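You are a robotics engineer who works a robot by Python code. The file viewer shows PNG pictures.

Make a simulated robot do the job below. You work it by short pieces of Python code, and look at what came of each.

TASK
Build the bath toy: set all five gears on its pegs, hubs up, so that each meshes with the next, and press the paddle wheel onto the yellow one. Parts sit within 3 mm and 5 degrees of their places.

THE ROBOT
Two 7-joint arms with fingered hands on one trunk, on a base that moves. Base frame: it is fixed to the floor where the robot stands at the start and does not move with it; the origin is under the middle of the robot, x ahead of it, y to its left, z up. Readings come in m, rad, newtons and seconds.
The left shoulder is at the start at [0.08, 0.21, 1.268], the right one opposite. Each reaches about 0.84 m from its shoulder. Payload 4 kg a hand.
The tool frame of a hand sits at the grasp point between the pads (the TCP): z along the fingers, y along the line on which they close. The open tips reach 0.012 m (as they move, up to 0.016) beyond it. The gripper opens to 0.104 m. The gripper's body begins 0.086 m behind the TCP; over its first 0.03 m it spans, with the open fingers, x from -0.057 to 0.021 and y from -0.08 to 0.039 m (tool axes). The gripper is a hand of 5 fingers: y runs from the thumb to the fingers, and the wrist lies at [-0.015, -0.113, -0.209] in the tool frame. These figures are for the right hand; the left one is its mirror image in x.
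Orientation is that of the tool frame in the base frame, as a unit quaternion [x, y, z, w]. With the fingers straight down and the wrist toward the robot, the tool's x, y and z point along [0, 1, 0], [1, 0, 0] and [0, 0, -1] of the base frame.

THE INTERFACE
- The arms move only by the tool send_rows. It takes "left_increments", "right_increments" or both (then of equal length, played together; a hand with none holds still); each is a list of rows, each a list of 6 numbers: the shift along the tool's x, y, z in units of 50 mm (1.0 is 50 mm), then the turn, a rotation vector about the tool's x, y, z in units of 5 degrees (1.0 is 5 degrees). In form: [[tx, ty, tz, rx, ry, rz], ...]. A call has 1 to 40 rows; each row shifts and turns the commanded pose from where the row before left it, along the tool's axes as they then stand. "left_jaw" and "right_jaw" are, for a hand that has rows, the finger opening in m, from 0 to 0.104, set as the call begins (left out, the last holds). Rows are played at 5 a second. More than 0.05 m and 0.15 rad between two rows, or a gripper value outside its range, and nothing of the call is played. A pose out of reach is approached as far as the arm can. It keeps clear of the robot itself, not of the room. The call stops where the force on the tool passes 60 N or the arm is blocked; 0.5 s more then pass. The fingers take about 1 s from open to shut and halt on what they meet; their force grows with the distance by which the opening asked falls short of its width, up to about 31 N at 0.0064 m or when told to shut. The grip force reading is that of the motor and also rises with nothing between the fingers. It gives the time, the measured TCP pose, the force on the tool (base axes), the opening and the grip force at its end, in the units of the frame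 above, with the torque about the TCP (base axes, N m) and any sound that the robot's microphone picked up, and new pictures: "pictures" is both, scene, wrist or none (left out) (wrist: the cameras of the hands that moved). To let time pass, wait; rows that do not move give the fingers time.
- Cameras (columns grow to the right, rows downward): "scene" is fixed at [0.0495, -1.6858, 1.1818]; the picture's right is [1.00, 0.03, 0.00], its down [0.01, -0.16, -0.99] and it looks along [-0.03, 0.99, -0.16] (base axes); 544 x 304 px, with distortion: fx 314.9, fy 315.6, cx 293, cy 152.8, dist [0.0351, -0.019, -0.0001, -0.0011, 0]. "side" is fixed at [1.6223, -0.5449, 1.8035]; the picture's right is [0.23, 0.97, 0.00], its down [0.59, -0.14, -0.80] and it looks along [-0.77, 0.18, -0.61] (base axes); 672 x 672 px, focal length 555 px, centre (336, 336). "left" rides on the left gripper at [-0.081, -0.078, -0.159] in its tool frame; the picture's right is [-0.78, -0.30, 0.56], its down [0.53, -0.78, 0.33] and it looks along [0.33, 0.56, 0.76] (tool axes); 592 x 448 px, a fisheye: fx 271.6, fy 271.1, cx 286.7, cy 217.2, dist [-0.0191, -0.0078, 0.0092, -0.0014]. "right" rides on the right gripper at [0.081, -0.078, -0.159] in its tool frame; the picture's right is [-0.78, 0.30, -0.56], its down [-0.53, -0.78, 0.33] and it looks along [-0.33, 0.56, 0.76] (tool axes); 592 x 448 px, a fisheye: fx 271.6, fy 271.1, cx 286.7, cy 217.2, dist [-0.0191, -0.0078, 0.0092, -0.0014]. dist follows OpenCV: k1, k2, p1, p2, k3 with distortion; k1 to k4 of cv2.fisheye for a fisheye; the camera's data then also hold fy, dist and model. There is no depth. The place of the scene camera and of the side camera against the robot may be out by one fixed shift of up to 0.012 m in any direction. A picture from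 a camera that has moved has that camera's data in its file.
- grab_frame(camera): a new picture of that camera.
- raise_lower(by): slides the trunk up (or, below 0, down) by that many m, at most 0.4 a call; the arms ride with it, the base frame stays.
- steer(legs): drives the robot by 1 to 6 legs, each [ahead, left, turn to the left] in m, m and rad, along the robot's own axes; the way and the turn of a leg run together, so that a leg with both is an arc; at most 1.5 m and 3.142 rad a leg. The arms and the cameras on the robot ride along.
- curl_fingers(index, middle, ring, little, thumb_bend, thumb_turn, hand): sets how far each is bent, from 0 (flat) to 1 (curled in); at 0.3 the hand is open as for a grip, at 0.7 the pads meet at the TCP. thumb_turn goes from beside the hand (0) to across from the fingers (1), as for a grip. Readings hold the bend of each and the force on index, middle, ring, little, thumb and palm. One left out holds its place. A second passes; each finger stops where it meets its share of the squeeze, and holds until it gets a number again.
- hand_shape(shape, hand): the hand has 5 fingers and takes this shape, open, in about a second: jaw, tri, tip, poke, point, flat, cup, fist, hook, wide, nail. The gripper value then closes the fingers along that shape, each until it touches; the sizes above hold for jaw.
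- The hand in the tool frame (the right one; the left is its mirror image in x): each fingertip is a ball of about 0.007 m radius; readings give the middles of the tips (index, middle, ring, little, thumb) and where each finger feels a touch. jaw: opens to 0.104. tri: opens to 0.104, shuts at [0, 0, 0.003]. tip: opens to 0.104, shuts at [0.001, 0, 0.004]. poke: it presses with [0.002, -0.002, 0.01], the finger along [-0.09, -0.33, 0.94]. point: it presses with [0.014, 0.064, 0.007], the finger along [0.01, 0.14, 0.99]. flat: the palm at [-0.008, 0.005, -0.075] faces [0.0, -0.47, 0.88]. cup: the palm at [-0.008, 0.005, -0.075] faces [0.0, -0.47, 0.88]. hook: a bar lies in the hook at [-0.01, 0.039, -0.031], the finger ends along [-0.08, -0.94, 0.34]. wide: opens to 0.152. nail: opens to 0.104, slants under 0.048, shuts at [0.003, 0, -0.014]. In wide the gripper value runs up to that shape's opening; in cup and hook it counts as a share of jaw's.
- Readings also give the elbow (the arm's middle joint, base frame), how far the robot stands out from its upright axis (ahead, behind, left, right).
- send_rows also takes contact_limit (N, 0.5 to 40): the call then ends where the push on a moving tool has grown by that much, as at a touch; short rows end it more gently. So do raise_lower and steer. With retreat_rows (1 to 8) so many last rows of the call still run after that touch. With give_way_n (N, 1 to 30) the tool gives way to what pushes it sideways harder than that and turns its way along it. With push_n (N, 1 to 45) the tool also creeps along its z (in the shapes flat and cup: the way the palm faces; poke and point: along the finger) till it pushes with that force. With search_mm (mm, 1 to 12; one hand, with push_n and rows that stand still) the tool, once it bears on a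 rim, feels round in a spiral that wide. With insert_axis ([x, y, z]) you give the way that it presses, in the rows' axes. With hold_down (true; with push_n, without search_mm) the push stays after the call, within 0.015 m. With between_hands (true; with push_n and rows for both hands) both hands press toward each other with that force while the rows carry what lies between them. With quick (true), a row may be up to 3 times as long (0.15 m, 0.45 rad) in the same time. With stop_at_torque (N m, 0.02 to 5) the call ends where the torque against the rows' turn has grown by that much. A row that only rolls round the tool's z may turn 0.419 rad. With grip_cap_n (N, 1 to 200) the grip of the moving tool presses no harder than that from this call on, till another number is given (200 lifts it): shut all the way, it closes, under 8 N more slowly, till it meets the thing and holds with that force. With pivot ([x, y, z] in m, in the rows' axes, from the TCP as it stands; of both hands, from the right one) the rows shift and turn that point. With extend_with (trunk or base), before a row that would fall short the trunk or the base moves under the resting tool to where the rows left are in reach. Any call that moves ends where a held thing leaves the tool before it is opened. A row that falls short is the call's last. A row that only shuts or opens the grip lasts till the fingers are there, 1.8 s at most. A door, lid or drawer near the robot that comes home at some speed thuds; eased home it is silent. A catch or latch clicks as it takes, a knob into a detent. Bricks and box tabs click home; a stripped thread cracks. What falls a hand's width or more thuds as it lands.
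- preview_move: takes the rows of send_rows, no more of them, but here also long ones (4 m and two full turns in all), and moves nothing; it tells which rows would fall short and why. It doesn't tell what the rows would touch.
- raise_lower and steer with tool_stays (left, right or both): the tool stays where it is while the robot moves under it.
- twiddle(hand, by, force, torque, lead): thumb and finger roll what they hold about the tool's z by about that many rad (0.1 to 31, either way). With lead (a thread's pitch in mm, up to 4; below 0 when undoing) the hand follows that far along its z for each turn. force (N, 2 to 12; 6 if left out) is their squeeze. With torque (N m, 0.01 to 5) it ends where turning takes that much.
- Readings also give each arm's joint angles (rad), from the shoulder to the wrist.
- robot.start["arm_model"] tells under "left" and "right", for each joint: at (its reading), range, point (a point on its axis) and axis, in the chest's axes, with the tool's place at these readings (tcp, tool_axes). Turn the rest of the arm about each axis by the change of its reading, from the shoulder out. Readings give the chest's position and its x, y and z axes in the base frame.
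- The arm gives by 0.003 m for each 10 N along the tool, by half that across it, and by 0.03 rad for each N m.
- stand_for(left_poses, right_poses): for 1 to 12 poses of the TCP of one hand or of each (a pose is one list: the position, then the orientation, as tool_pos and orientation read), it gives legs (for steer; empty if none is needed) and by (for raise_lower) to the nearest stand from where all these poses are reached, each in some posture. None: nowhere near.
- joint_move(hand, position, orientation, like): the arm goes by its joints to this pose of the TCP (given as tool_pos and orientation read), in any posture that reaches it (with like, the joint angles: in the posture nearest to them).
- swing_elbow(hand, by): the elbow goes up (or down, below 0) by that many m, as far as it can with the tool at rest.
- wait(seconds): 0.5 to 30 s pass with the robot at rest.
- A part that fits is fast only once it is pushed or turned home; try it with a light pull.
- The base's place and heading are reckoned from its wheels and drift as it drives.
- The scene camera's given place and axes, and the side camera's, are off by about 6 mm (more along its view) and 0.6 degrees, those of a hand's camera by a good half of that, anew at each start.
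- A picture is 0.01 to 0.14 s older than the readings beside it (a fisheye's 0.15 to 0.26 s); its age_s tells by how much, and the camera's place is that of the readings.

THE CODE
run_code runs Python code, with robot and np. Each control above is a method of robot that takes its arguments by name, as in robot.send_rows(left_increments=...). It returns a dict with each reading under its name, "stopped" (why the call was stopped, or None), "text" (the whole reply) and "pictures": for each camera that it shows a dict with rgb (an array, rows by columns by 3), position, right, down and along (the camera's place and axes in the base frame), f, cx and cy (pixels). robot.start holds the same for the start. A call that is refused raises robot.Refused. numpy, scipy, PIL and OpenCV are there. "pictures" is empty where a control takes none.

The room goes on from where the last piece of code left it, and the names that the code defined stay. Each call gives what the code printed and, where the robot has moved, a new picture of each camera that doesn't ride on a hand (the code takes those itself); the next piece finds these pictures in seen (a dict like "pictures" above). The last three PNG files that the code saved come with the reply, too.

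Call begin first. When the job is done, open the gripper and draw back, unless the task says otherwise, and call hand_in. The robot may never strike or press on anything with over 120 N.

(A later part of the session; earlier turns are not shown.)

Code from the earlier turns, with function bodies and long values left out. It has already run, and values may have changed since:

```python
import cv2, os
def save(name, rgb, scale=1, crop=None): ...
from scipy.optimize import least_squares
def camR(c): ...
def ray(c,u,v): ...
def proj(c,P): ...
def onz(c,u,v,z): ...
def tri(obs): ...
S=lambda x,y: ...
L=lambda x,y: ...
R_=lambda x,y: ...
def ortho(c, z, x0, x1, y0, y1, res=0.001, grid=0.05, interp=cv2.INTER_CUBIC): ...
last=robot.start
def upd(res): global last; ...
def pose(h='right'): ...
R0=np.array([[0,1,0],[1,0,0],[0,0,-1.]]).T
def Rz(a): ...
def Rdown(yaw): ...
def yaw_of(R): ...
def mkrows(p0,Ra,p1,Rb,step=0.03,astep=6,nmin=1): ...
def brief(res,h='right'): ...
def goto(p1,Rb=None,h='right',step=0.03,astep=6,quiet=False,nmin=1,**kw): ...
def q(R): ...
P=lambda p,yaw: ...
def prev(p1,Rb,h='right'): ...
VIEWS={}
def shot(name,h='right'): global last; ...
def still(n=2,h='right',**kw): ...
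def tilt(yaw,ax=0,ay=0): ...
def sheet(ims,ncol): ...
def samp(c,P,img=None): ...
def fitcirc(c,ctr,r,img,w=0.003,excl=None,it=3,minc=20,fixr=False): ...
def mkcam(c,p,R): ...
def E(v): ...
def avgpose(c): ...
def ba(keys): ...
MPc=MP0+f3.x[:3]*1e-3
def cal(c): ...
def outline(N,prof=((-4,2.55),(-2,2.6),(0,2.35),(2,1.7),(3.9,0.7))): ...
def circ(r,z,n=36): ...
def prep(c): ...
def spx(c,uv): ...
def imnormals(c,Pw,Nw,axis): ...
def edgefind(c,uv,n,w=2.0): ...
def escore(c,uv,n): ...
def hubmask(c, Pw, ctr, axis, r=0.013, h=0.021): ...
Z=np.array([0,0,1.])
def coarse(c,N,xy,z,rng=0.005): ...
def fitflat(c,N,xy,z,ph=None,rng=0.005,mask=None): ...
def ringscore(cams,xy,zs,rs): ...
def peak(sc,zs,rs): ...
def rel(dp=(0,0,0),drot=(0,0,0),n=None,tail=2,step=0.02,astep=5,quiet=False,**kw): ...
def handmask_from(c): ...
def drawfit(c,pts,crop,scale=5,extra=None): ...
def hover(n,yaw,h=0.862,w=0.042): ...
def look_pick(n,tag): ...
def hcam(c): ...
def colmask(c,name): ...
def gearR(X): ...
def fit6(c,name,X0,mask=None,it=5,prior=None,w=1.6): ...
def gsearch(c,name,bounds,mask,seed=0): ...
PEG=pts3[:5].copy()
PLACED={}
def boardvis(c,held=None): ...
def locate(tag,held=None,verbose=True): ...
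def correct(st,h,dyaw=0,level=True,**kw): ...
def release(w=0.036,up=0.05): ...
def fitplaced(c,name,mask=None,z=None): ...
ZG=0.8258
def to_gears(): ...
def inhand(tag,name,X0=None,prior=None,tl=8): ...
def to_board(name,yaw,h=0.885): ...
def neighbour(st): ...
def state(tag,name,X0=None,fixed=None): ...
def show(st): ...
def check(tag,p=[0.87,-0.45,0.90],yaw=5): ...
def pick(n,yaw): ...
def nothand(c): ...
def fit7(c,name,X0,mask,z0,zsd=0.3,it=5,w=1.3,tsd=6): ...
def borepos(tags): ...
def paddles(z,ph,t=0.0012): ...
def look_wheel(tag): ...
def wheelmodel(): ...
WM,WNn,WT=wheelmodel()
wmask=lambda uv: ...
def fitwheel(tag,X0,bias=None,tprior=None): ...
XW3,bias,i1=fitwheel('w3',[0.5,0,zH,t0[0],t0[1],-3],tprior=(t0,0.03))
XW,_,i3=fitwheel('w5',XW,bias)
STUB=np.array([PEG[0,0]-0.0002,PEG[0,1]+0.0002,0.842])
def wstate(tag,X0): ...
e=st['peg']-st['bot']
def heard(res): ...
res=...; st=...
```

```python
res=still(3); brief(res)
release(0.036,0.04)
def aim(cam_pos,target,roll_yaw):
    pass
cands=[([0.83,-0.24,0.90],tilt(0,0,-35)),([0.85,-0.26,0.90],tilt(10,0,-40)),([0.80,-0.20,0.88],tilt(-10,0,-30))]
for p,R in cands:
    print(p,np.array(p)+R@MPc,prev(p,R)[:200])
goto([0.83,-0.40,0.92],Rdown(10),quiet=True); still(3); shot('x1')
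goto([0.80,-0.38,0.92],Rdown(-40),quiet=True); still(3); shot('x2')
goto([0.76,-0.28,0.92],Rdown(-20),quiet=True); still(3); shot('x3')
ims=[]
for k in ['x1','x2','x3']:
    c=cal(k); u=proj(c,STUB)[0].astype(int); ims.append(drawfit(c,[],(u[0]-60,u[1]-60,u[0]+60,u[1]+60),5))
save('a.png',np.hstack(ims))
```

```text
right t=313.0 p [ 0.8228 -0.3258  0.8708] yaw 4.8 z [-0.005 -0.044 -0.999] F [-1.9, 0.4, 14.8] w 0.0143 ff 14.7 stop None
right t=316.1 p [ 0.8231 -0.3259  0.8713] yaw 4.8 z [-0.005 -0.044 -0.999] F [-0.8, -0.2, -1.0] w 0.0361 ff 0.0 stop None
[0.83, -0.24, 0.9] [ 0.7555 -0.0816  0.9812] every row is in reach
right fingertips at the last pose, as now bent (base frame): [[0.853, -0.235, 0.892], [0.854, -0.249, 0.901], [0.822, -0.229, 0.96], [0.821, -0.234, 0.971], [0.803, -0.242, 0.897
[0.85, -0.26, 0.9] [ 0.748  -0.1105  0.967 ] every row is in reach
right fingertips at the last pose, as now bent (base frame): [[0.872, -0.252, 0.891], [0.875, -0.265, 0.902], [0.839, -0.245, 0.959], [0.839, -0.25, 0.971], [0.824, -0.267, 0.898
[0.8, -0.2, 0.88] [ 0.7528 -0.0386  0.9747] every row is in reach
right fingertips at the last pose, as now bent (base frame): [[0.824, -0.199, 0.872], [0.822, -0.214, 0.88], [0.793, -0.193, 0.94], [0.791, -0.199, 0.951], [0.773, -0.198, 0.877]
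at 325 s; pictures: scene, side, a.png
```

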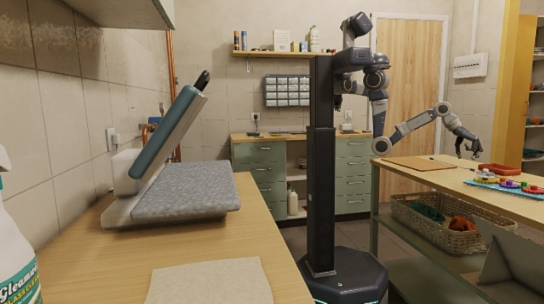

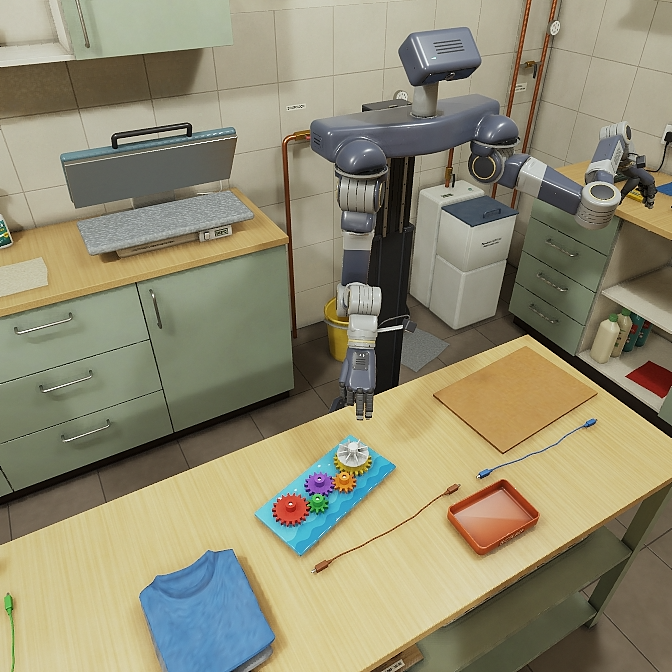

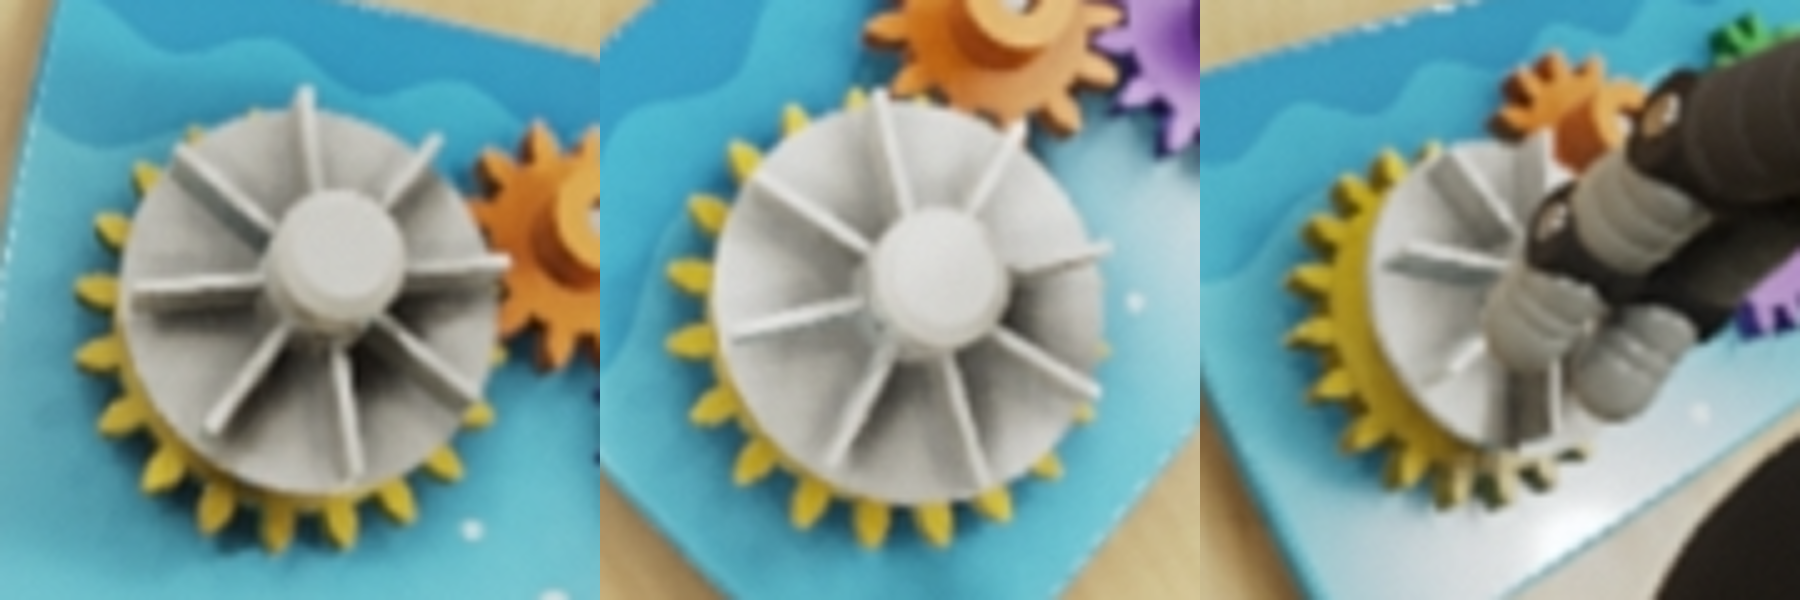

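```python
def wheelheight(tags):
    ob=[]
    for k in tags:
        (p,R),c,_=locate(k,verbose=False); ctr=np.array([*STUB[:2],0.846]); mk=nothand(c)
        for w in (3,2,1.3):
            Pw,Nn=circ(0.035,0,90); Pw=Pw+ctr; uv,n=imnormals(c,Pw,Nn,Z); e,g=edgefind(c,uv,n,w); ok=(g>10)&hubmask(c,Pw,ctr,Z,0.014,0.027)&(uv[:,0]<262)
            f=least_squares(lambda x:((proj(c,Pw[ok]*[1,1,1]+Nn[ok]*x[2]*1e-3+[x[0]*1e-3,x[1]*1e-3,0])-e[ok])*n[ok]).sum(1),[0,0,0],loss='cauchy',f_scale=0.3); ctr[:2]+=f.x[:2]*1e-3
        d=ray(c,*proj(c,ctr)[0]); t=((STUB[:2]-c['position'][:2])@d[:2])/(d[:2]@d[:2])
        print(k,'rim radius %.2f'%(35+f.x[2]),'z on axis %.4f'%(c['position'][2]+t*d[2]),'n',ok.sum()); ob.append((c,*proj(c,ctr)[0]))
    print(tri(ob))
    cams=[o[0] for o in ob]; zs=np.arange(0.862,0.880,0.00025); rs=np.arange(0.0105,0.0122,0.00025)
    print('hub top',peak(ringscore(cams,[STUB]*len(cams),zs,rs),zs,rs))
wheelheight(['x1','x2'])
goto([0.80,-0.32,0.95],Rdown(0),quiet=True)
res=upd(robot.hand_shape(shape='poke',hand='right')); print(res['right_fingertips'],res['right_bend'])
fd=np.array([-0.09,-0.33,0.94]); fd/=np.linalg.norm(fd)
ax=np.cross(fd,[0,0,1]); RP=Rdown(-5)@E(ax/np.linalg.norm(ax)*np.arcsin(np.linalg.norm(ax))); print(RP@fd)
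tip=np.array(res['right_fingertips'][0])
print([(RP@(np.array(t)-tip)).round(3) for t in res['right_fingertips']])
print(prev(np.r_[STUB[:2],0.895]-RP@tip,RP))
```

```text
x1 rim radius 35.36 z on axis 0.8470 n 82
x2 rim radius 35.30 z on axis 0.8487 n 84
(array([ 0.8215, -0.3226,  0.8461]), [array([ 0.1, -0. ]), array([-0. ,  0.1])])
hub top (np.float64(0.8712), np.float64(0.011), np.float64(7.27))
[[0.0019, 0.0049, 0.0047], [-0.009, -0.0031, -0.0415], [-0.0245, -0.007, -0.0493], [-0.0383, -0.0082, -0.0552], [0.0115, 0.0004, -0.0397]] [0.68, 0.9, 0.92, 0.92, 1.0, 0.94]
[-0. -0. -1.]
[array([0., 0., 0.]), array([-0.024, -0.013,  0.04 ]), array([-0.031, -0.028,  0.044]), array([-0.035, -0.042,  0.048]), array([-0.018,  0.007,  0.041])]
every row is in reach
right fingertips at the last pose, as now bent (base frame): [[0.822, -0.321, 0.895], [0.798, -0.334, 0.934], [0.79, -0.35, 0.938], [0.786, -0.363, 0.942], [0.803, -0.315, 0.934]]
at 328 s; pictures: scene, side
```

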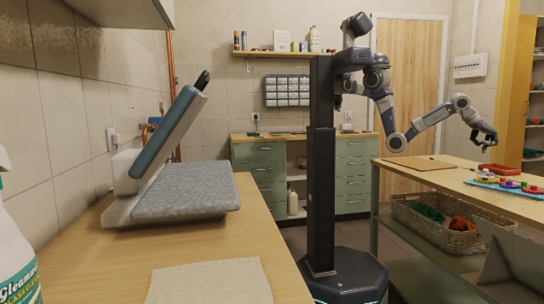

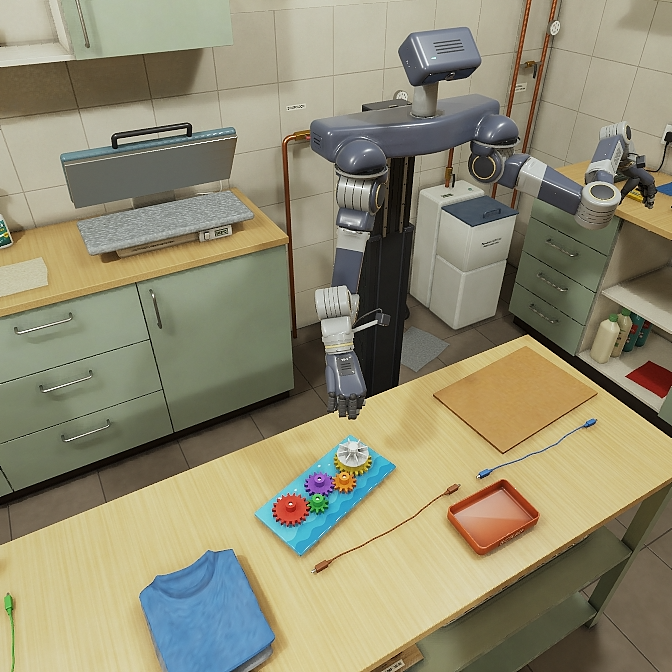

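```python
goto(np.r_[STUB[:2],0.905]-RP@tip,RP,step=0.015); res=still(4); tip=np.array(res['right_fingertips'][0]); print(tip,res['right_bend'])
p,R=pose(); t=p+R@tip; print(t)
rel(np.r_[STUB[:2],0.886]-t,step=0.008,tail=3); shot('k0')
(p,R),c,_=locate('k0'); tip=np.array(last['right_fingertips'][0]); t=p+R@tip; print('tip',t,(t-STUB)*1e3)
save('a.png',drawfit(c,[((255,0,0),circ(0.011,0.8712)[0]+[*STUB[:2],0]),((0,0,255),circ(0.007,0)[0]+t)],(180,190,350,370),5))
```

```text
right t=329.4 p [ 0.8159 -0.3222  0.9074] yaw -5.8 z [ 0.336  0.059 -0.94 ] F [0.8, 0.5, 0.8] w 0.0 ff 0.0 stop None
[0.0015 0.0016 0.0035] [0.71, 0.93, 0.95, 0.96, 1.0, 1.0]
[ 0.8192 -0.3223  0.9056]
right t=331.5 p [ 0.8163 -0.324   0.8878] yaw -5.8 z [ 0.333  0.06  -0.941] F [0.3, 0.4, -0.5] w 0.0 ff 0.1 stop None
k0 loc corr [-0.18 -0.2  -0.36 -0.08  0.07  0.18] n 67 med 0.10
tip [ 0.8194 -0.3217  0.8842] [-1.6728  0.3644 42.237 ]
at 332 s; pictures: scene, side, a.png
```

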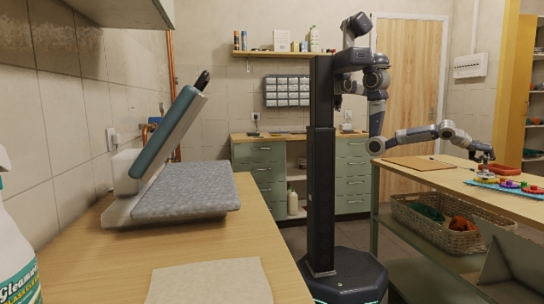

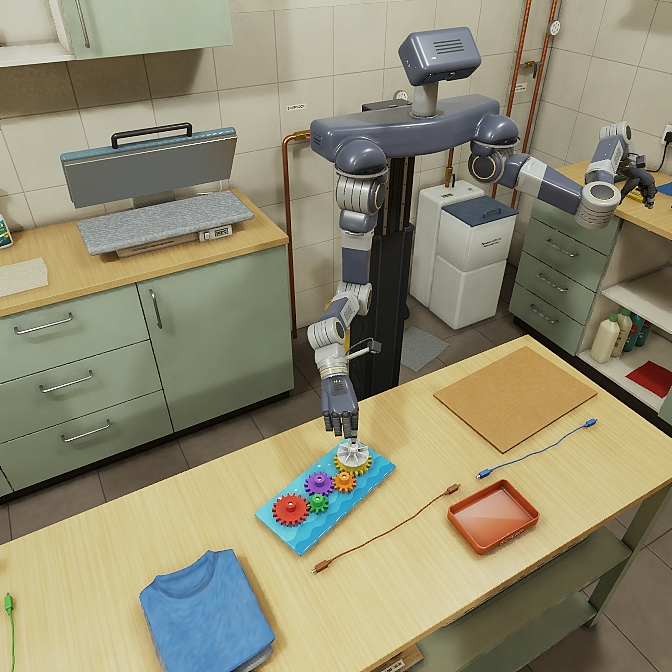

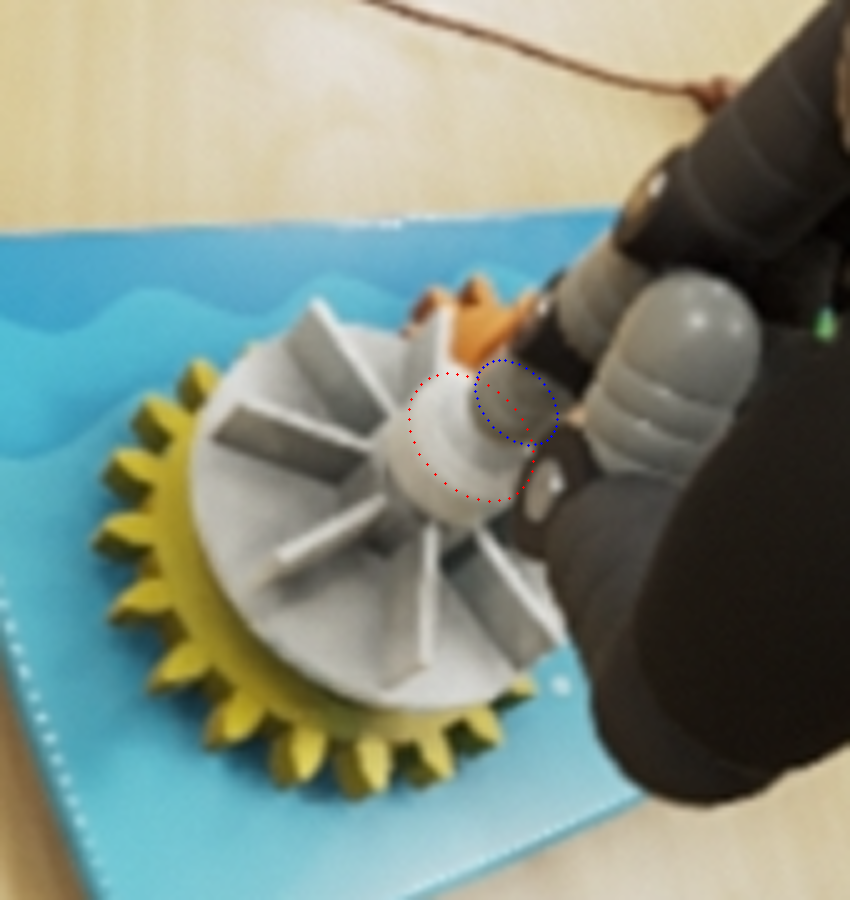

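```python
rel([0.0016,-0.0003,0],quiet=True,tail=1)
res=rel([0,0,-0.009],step=0.0008,tail=0,contact_limit=2.5); print(heard(res))
def tipz(tag):
    shot(tag); (p,R),c,_=locate(tag,verbose=False); t=p+R@np.array(last['right_fingertips'][0]); print('  tip',((t-STUB)*1e3).round(2),last['right_finger forces']); return c
cs=[]
for F in (5,18,26):
    res=still(12,push_n=F); brief(res); print(heard(res)); cs.append(tipz('k%d'%F))
save('a.png',np.hstack([drawfit(c,[((255,0,0),circ(0.011,0.8712)[0]+[*STUB[:2],0]),((255,0,0),circ(0.035,0.8473,72)[0]+[*STUB[:2],0])],(190,210,330,370),4) for c in cs]))
```

```text
right t=335.4 p [ 0.8198 -0.3236  0.8812] yaw -5.8 z [ 0.333  0.06  -0.941] F [-0.3, 0.4, 0.7] w 0.0 ff 0.1 stop stopped in row 12 (right hand): the force on the tool changed by as much as was asked; the commanded pose now lies on the row's line, as far along as the tool got
["stopped in row 12 (right hand): the force on the tool changed by as much as was asked; the commanded pose now lies on the row's line, as far along as the tool got"]
right t=337.9 p [ 0.8201 -0.3236  0.8812] yaw -6.0 z [ 0.341  0.062 -0.938] F [0.1, -0.2, 3.9] w 0.0 ff 0.1 stop None
[]
  tip [ 1.95  0.06 36.01] [3.8, 0.0, 0.0, 0.0, 0.0, 0.0]
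right t=340.8 p [ 0.8209 -0.3251  0.8794] yaw -6.0 z [ 0.355  0.058 -0.933] F [-0.6, -0.4, 14.8] w 0.0 ff 0.0 stop None
[]
  tip [-0.15  0.02 34.79] [15.3, 0.0, 0.0, 0.0, 0.0, 0.0]
right t=343.4 p [ 0.8201 -0.3244  0.8786] yaw -6.1 z [ 0.365  0.055 -0.929] F [-1.5, 1.4, 26.4] w 0.0 ff 0.1 stop None
[]
  tip [-0.44  0.11 34.12] [26.5, 0.0, 0.0, 0.1, 0.0, 0.1]
at 343 s; pictures: scene, side, a.png
```

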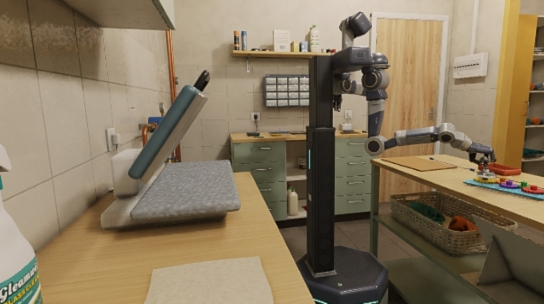

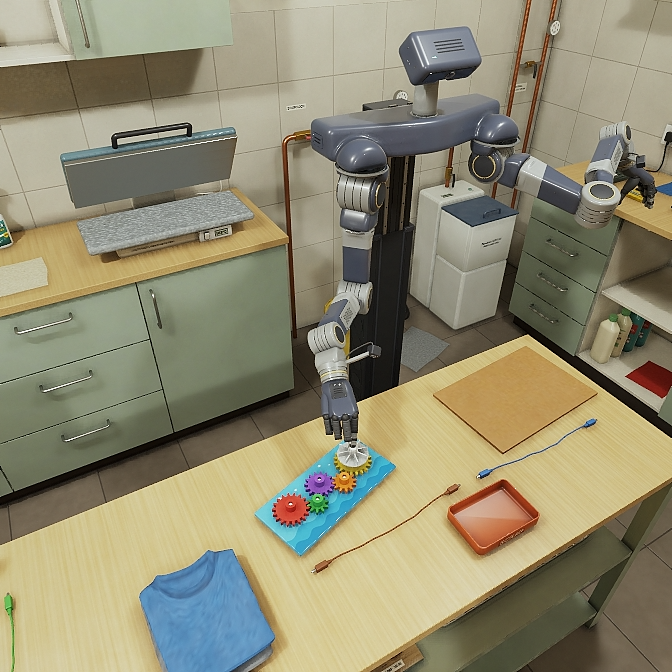

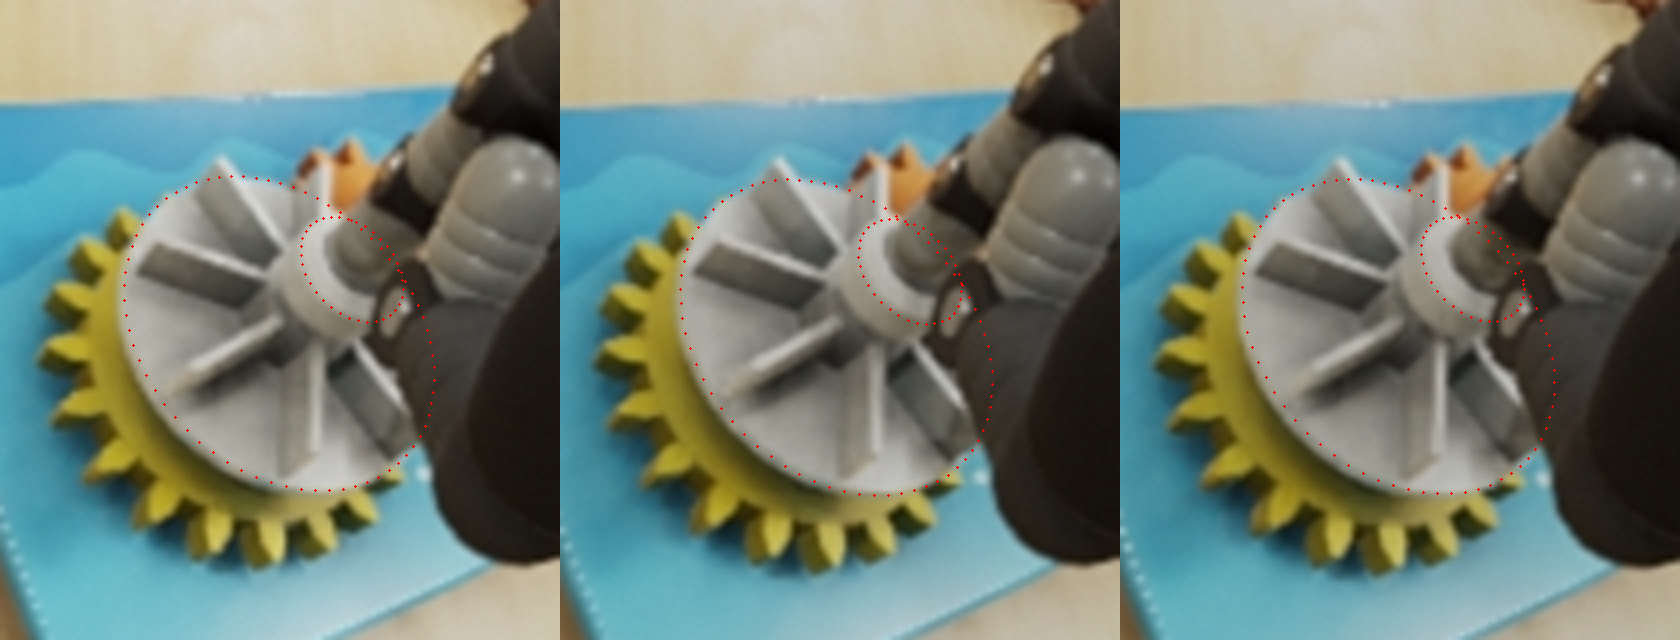

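```python
rel([0,0,0.04],step=0.006,quiet=True)
goto([0.815,-0.322,0.94],Rdown(5),quiet=True)
upd(robot.hand_shape(shape='tri',hand='right')); still(6,right_jaw=0.040)
goto([*STUB[:2],0.895],Rdown(5),step=0.015,quiet=True); still(3); shot('t0')
(p,R),c,_=locate('t0'); d=np.r_[STUB[:2],0.876]-p; print(d)
rel(d,step=0.006,right_jaw=0.036,tail=3); shot('t1'); (p,R),c,_=locate('t1'); d=np.r_[STUB[:2],0.8712]-p; print(d)
rel(d,step=0.001,contact_limit=3)
res=still(8,right_jaw=0.0,grip_cap_n=12); brief(res); print(res['right_fingertips'],res['right_finger forces']); shot('t2')
res=rel([0,0,0.0045],step=0.0008,tail=3,contact_limit=5); print(heard(res)); shot('t3')
save('a.png',np.hstack([drawfit(VIEWS[k],[],(170,190,340,370),5) for k in ['t2','t3']]))
```

```text
t0 loc corr [ 0.12 -0.15 -0.13 -0.04  0.    0.69] n 83 med 0.10
[-0.     -0.0022 -0.0207]
right t=354.4 p [ 0.8216 -0.3233  0.8762] yaw 4.9 z [-0.003  0.003 -1.   ] F [-0.3, -0.7, 0.0] w 0.0357 ff 0.1 stop None
t1 loc corr [-0.73  0.04 -0.55  0.04  0.25  0.31] n 70 med 0.18
[ 0.0002  0.0003 -0.0045]
right t=356.0 p [ 0.8232 -0.3209  0.8711] yaw 4.9 z [-0.003  0.003 -1.   ] F [-0.3, -0.5, -0.2] w 0.0357 ff 0.1 stop None
right t=358.5 p [ 0.8231 -0.3209  0.8712] yaw 4.9 z [-0.003  0.003 -1.   ] F [0.5, 0.5, 0.2] w 0.0131 ff 8.2 stop None
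[[0.0087, 0.011, 0.0046], [-0.0092, 0.0125, 0.0042], [-0.0251, -0.007, -0.0633], [-0.036, -0.007, -0.0705], [0.0015, -0.0169, 0.0031]] [3.2, 5.1, 0.0, 0.1, 7.9, 0.0]
right t=360.5 p [ 0.8217 -0.3222  0.8765] yaw 4.9 z [-0.003  0.003 -1.   ] F [0.7, 0.3, -0.6] w 0.0135 ff 8.4 stop None
[]
at 361 s; pictures: scene, side, a.png
```

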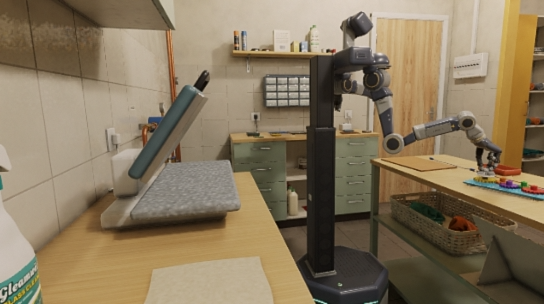

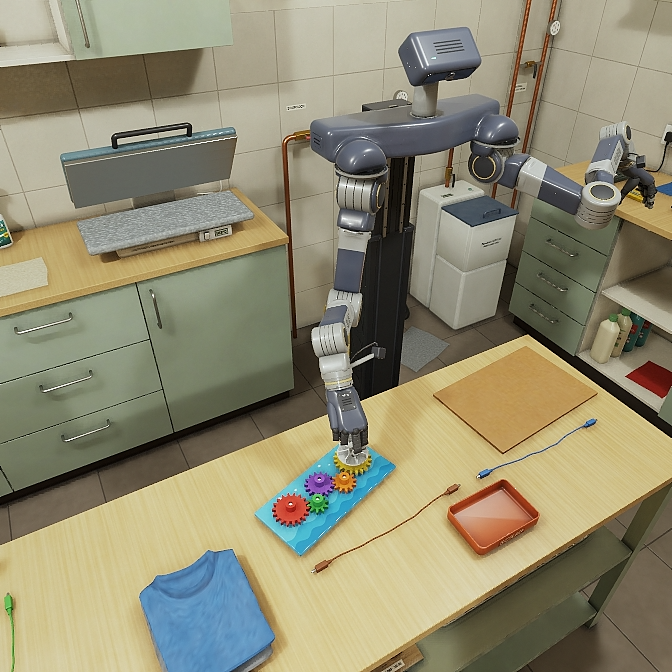

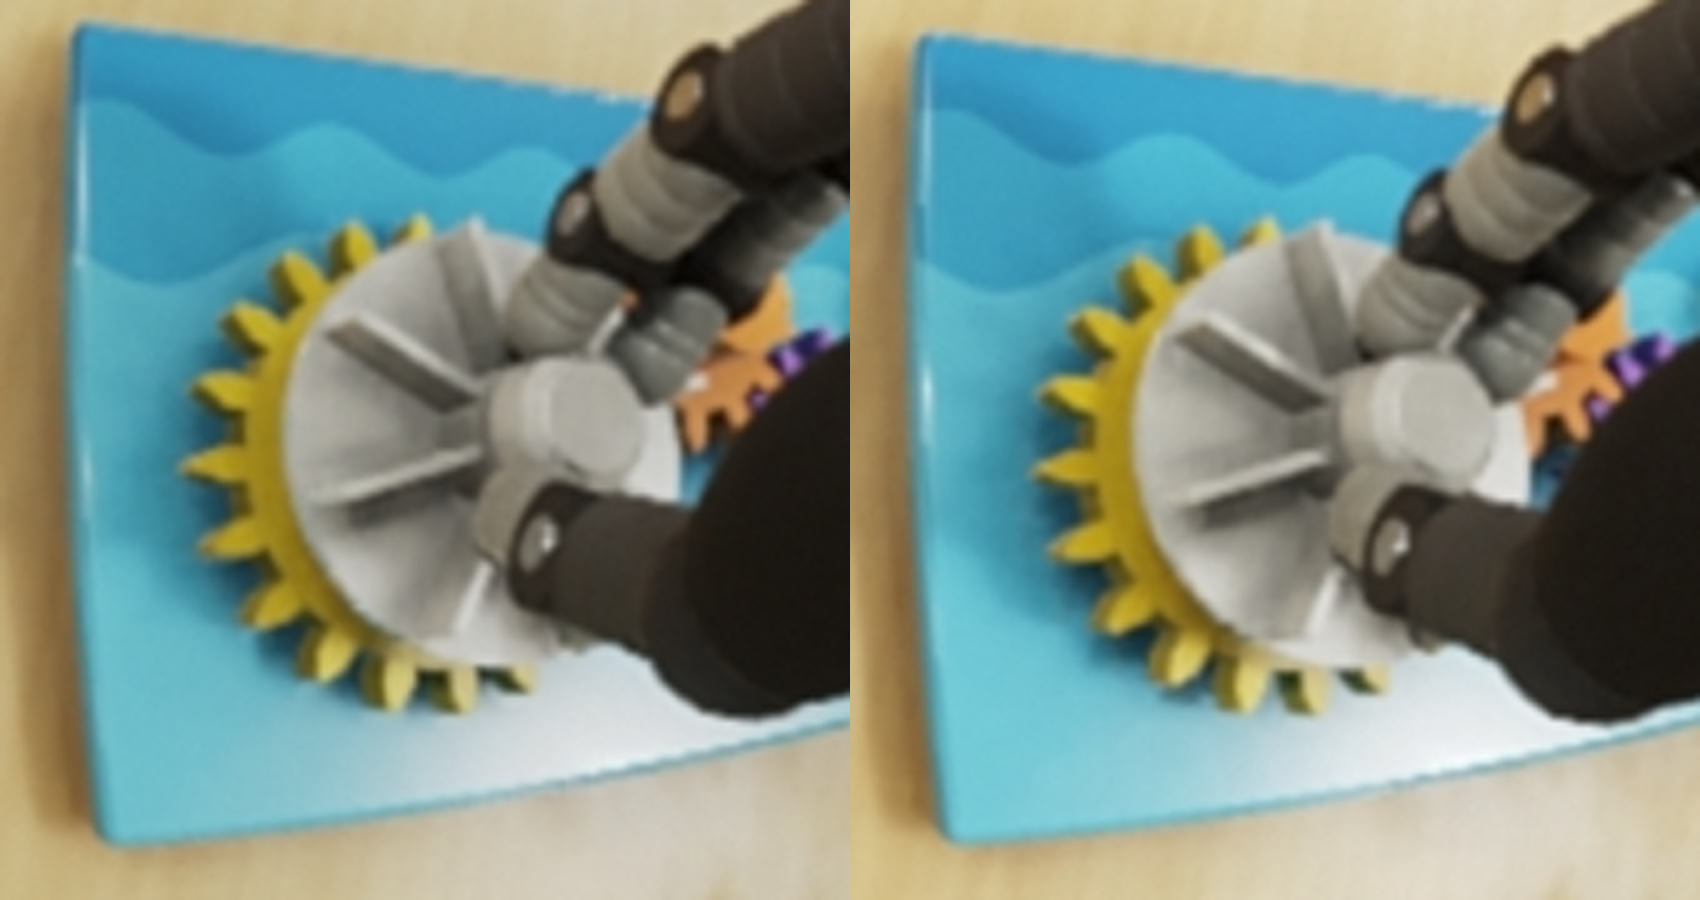

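```python
res=rel([0,0,-0.008],step=0.0008,tail=0,contact_limit=4); print(heard(res))
rel([0,0,0.0003],quiet=True)
res=rel([0,0,0],(0,0,14),astep=1.5,tail=2); print(heard(res),res['right_ft_torque'])
res=rel([0,0,-0.004],step=0.0008,tail=0,contact_limit=3)
release(0.036,0.045)
old=dict(PLACED)
goto([0.87,-0.45,0.92],Rdown(5),quiet=True)
check('v8',[0.89,-0.49,0.90],10); print({k:round(((PLACED[k]-old[k])),1) for k in old})
```

```text
right t=363.2 p [ 0.8215 -0.3238  0.8712] yaw 4.9 z [-0.     0.003 -1.   ] F [0.8, 0.9, 1.2] w 0.0142 ff 12.1 stop stopped in row 11 (right hand): the force on the tool changed by as much as was asked; the commanded pose now lies on the row's line, as far along as the tool got
["stopped in row 11 (right hand): the force on the tool changed by as much as was asked; the commanded pose now lies on the row's line, as far along as the tool got"]
right t=366.3 p [ 0.8207 -0.3231  0.8718] yaw 18.7 z [-0.008  0.003 -1.   ] F [0.6, -0.3, 0.7] w 0.0134 ff 8.4 stop None
[] [-0.02, 0.0, -0.02]
right t=367.7 p [ 0.8215 -0.323   0.8716] yaw 18.7 z [-0.008  0.003 -1.   ] F [-0.3, 1.2, 1.7] w 0.0133 ff 11.9 stop stopped in row 5 (right hand): the force on the tool changed by as much as was asked; the commanded pose now lies on the row's line, as far along as the tool got
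right t=369.9 p [ 0.8223 -0.3235  0.8704] yaw 18.7 z [-0.008  0.003 -1.   ] F [-0.4, -0.2, -0.1] w 0.0347 ff 0.2 stop None
v8 loc corr [ 0.03  0.44  1.12  0.71  0.07 -0.31] n 191 med 0.17
yellow off mm [ 0.47  0.03 -0.01] tilt [-1.15 -0.82] phase 9.5 rms 0.47 n 183
orange off mm [ 1.72  1.06 -2.43] tilt [ 0.27 -0.46] phase 9.7 rms 0.31 n 148
purple off mm [ 0.57 -0.09 -2.53] tilt [-0.03 -0.33] phase 6.4 rms 0.27 n 195
green off mm [ 3.73  0.23 -6.37] tilt [-0.87  0.91] phase 11.1 rms 0.36 n 102
red off mm [ 0.45 -0.16 -0.05] tilt [0.07 1.33] phase 19.1 rms 0.32 n 217
{'yellow': np.float64(-6.5), 'orange': np.float64(-18.0), 'purple': np.float64(-13.0), 'green': np.float64(-9.5), 'red': np.float64(-0.1)}
at 375 s; pictures: scene, side, a.png
```

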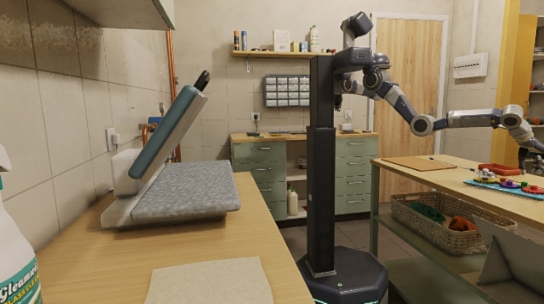

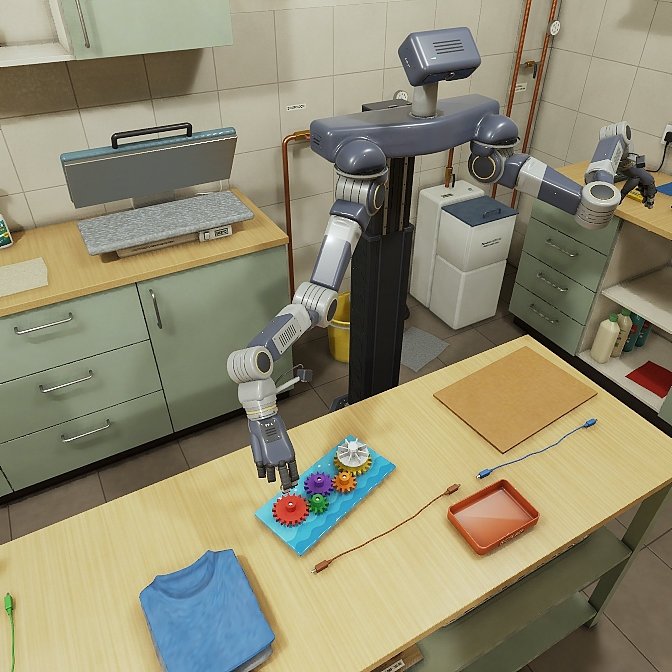

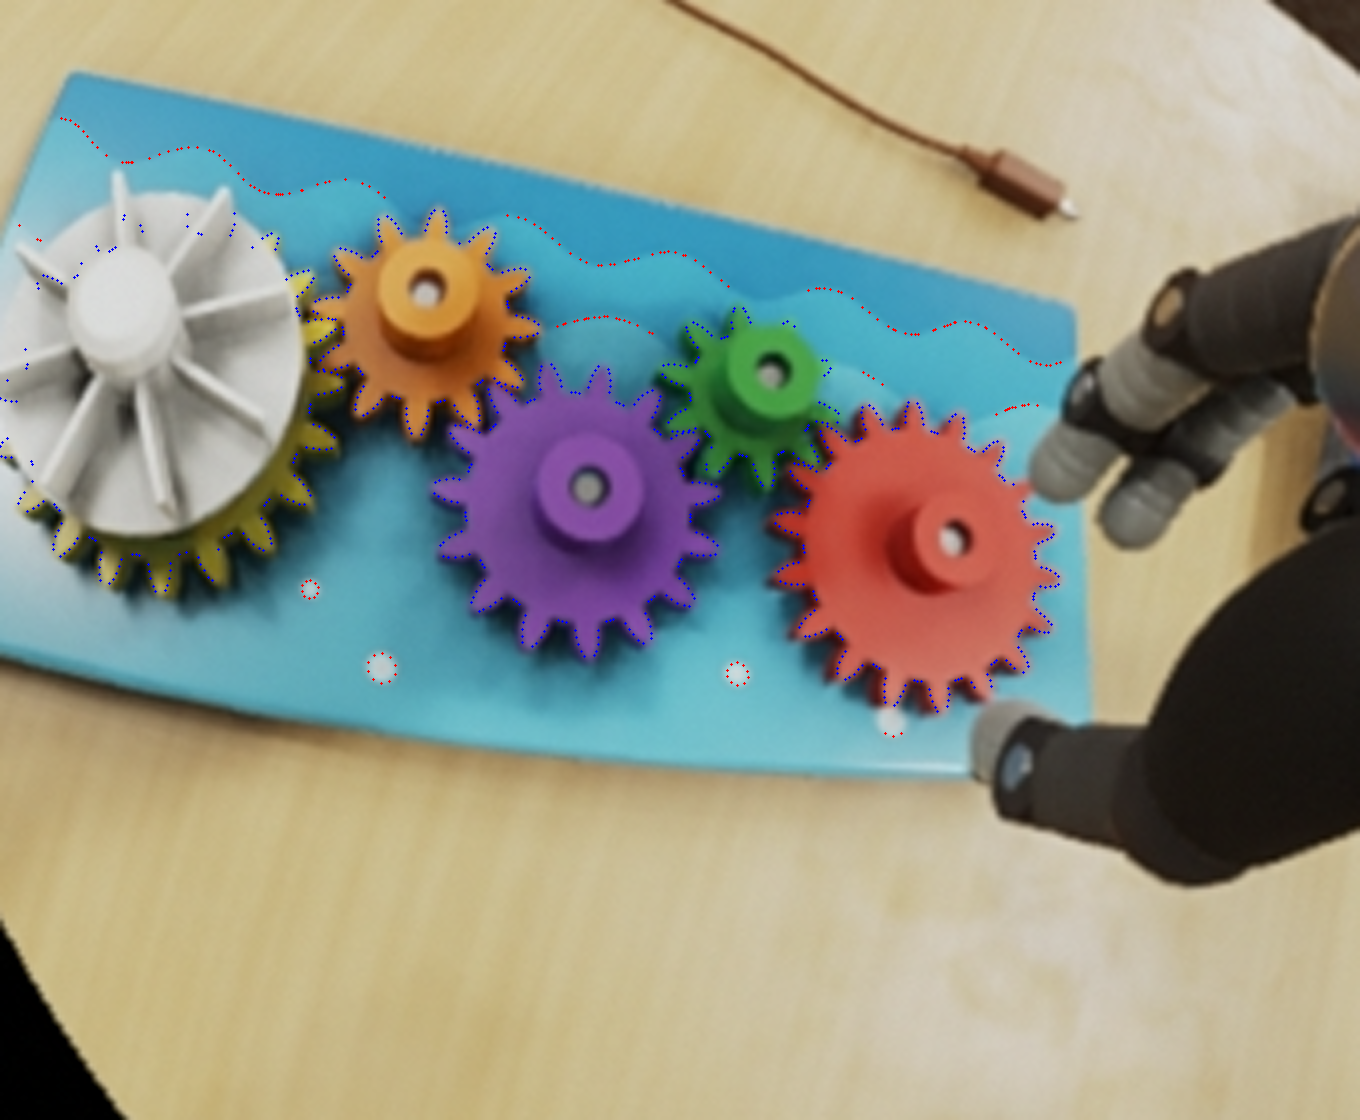

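```python
h=np.radians(-45); zt=np.array([np.cos(h),np.sin(h),0]); xt=np.array([0,0,-1.]); RS=np.array([xt,np.cross(zt,xt),zt]).T
campos=np.array([0.685,-0.285,0.853]); ps=campos-RS@MPc; print(ps, ps+RS@[-0.015,-0.113,-0.209])
goto([0.83,-0.36,1.0],Rdown(0),quiet=True)
print(prev(ps+[0,0,0.08],RS))
p0,Ra=pose(); rows=mkrows(p0,Ra,ps+[0,0,0.08],RS,0.05,8)+mkrows(ps+[0,0,0.08],RS,ps,RS,0.05,8)
print(robot.preview_move(right_increments=rows)['text'])
```

```text
[ 0.8489 -0.3436  0.9362] [ 0.6212 -0.2757  0.9512]
every row is in reach
right fingertips at the last pose, as now bent (base frame): [[0.871, -0.328, 1.004], [0.871, -0.328, 1.022], [0.806, -0.309, 1.038], [0.801, -0.305, 1.049], [0.834, -0.363, 1.013]]
every row is in reach
right fingertips at the last pose, as now bent (base frame): [[0.87, -0.327, 0.924], [0.87, -0.328, 0.942], [0.806, -0.309, 0.958], [0.8, -0.304, 0.969], [0.833, -0.363, 0.933]]
at 376 s; pictures: scene, side
```

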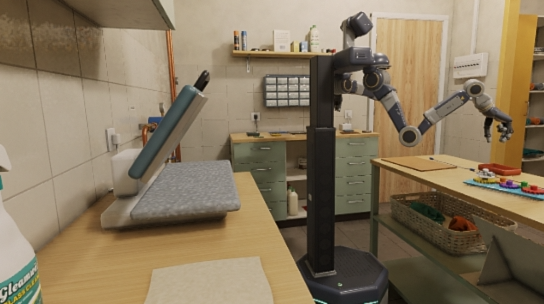

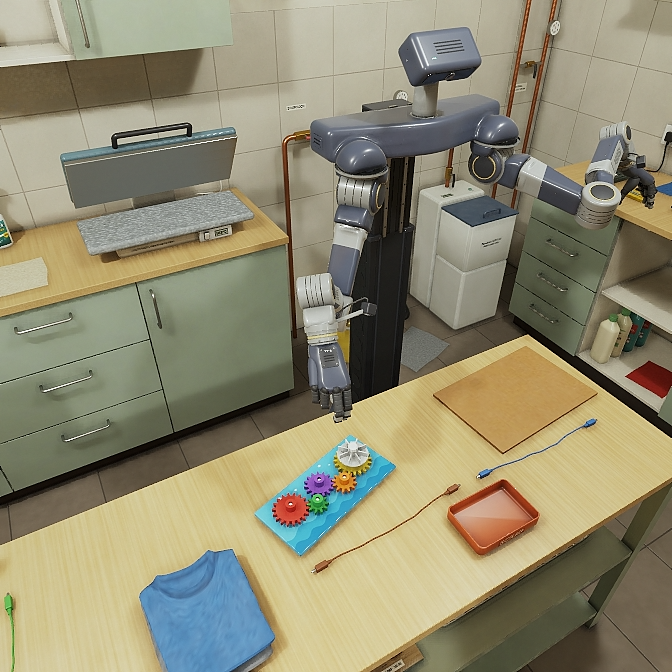

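```python
goto(ps+[0,0,0.08],RS,astep=4); still(3); print(last['right_elbow'],last['right_joint angles']); c=shot('s0'); save('a.png',c['rgb'],2)
```

```text
right t=381.6 p [ 0.8496 -0.3426  1.014 ] yaw 45.0 z [ 0.707 -0.707 -0.009] F [0.0, 0.2, -1.1] w 0.0347 ff 0.0 stop None
[0.3432, -0.1798, 0.9631] [0.995, -0.04, -0.387, 1.766, 0.869, -0.251, -2.431]
at 383 s; pictures: scene, side, a.png
```

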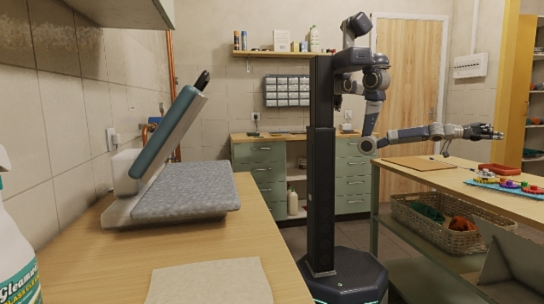

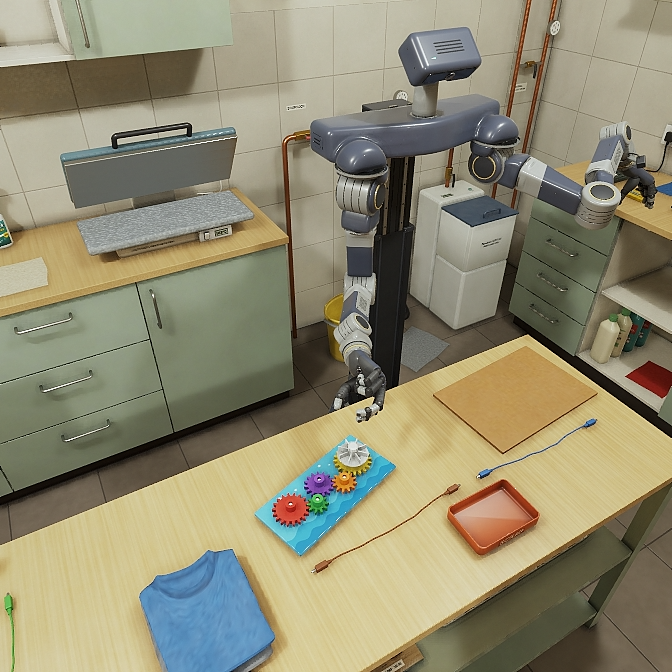

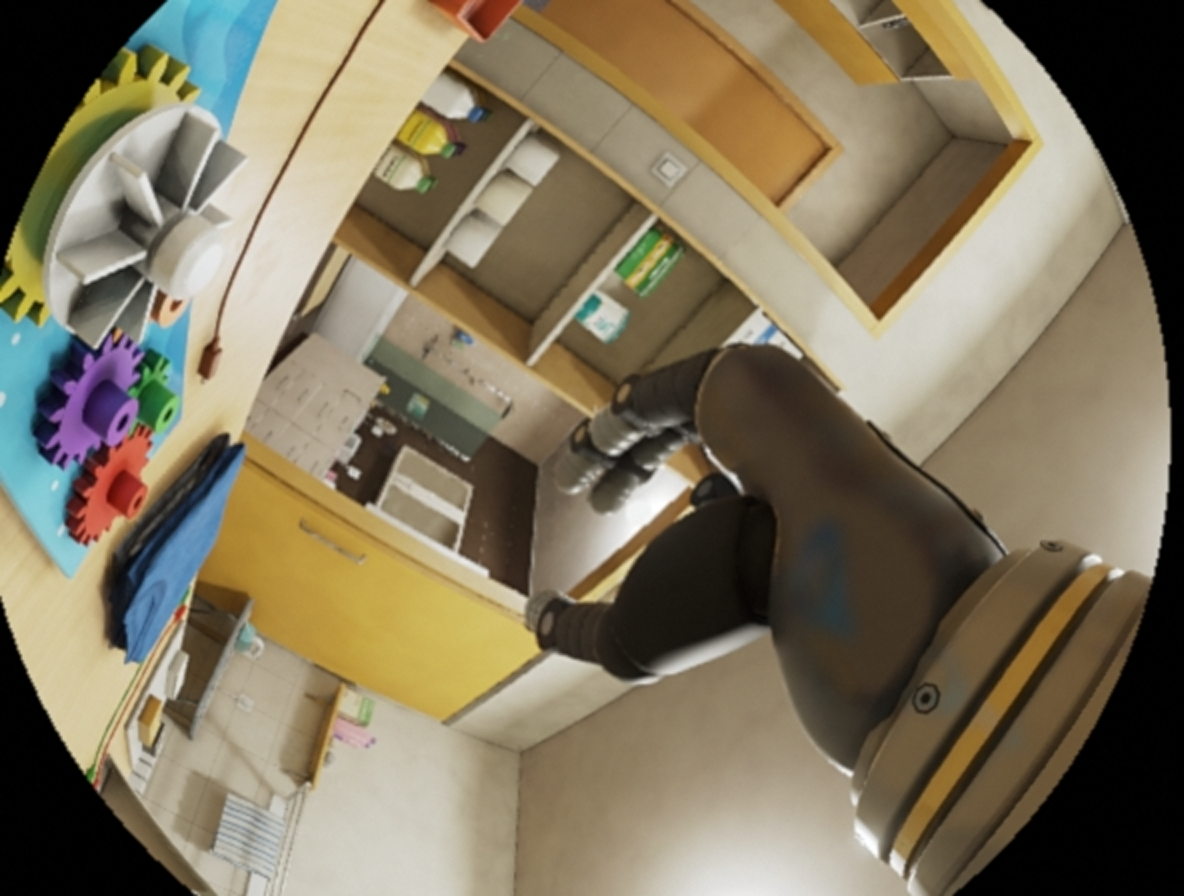

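```python
cz=cal('s0')['position'][2]
res=rel([0,0,0.851-cz],step=0.005,contact_limit=4,tail=3); c=shot('s1'); print(cal('s1')['position'])
def sideview(c,ctr,wd=0.06,z0=0.805,z1=0.885,res=0.00012):
    d=ctr[:2]-c['position'][:2]; d/=np.linalg.norm(d); rt=np.array([d[1],-d[0],0])
    us=np.arange(-wd,wd,res); zs=np.arange(z1,z0,-res)
    Pw=np.array([ctr[0],ctr[1],0])+us[None,:,None]*rt+zs[:,None,None]*Z
    uv=proj(c,Pw.reshape(-1,3)).reshape(len(zs),len(us),2).astype(np.float32)
    im=cv2.remap(np.ascontiguousarray(c['rgb']),uv[...,0],uv[...,1],cv2.INTER_CUBIC)
    for z in np.arange(0.81,z1,0.005):
        rr=int((z1-z)/res); cv2.line(im,(0,rr),(12,rr),(255,0,0),1); cv2.putText(im,'%.3f'%z,(14,rr+4),0,0.4,(255,0,0),1)
    return im
save('a.png',sideview(cal('s1'),STUB)); save('b.png',sideview(cal('s1'),PEG[4],0.08,0.80,0.86))
```

```text
right t=389.4 p [ 0.8506 -0.3431  0.9324] yaw 44.9 z [ 0.706 -0.708 -0.007] F [0.7, 0.3, -0.2] w 0.0347 ff 0.1 stop None
[ 0.6865 -0.2833  0.8503]
at 389 s; pictures: scene, side, a.png, b.png
```

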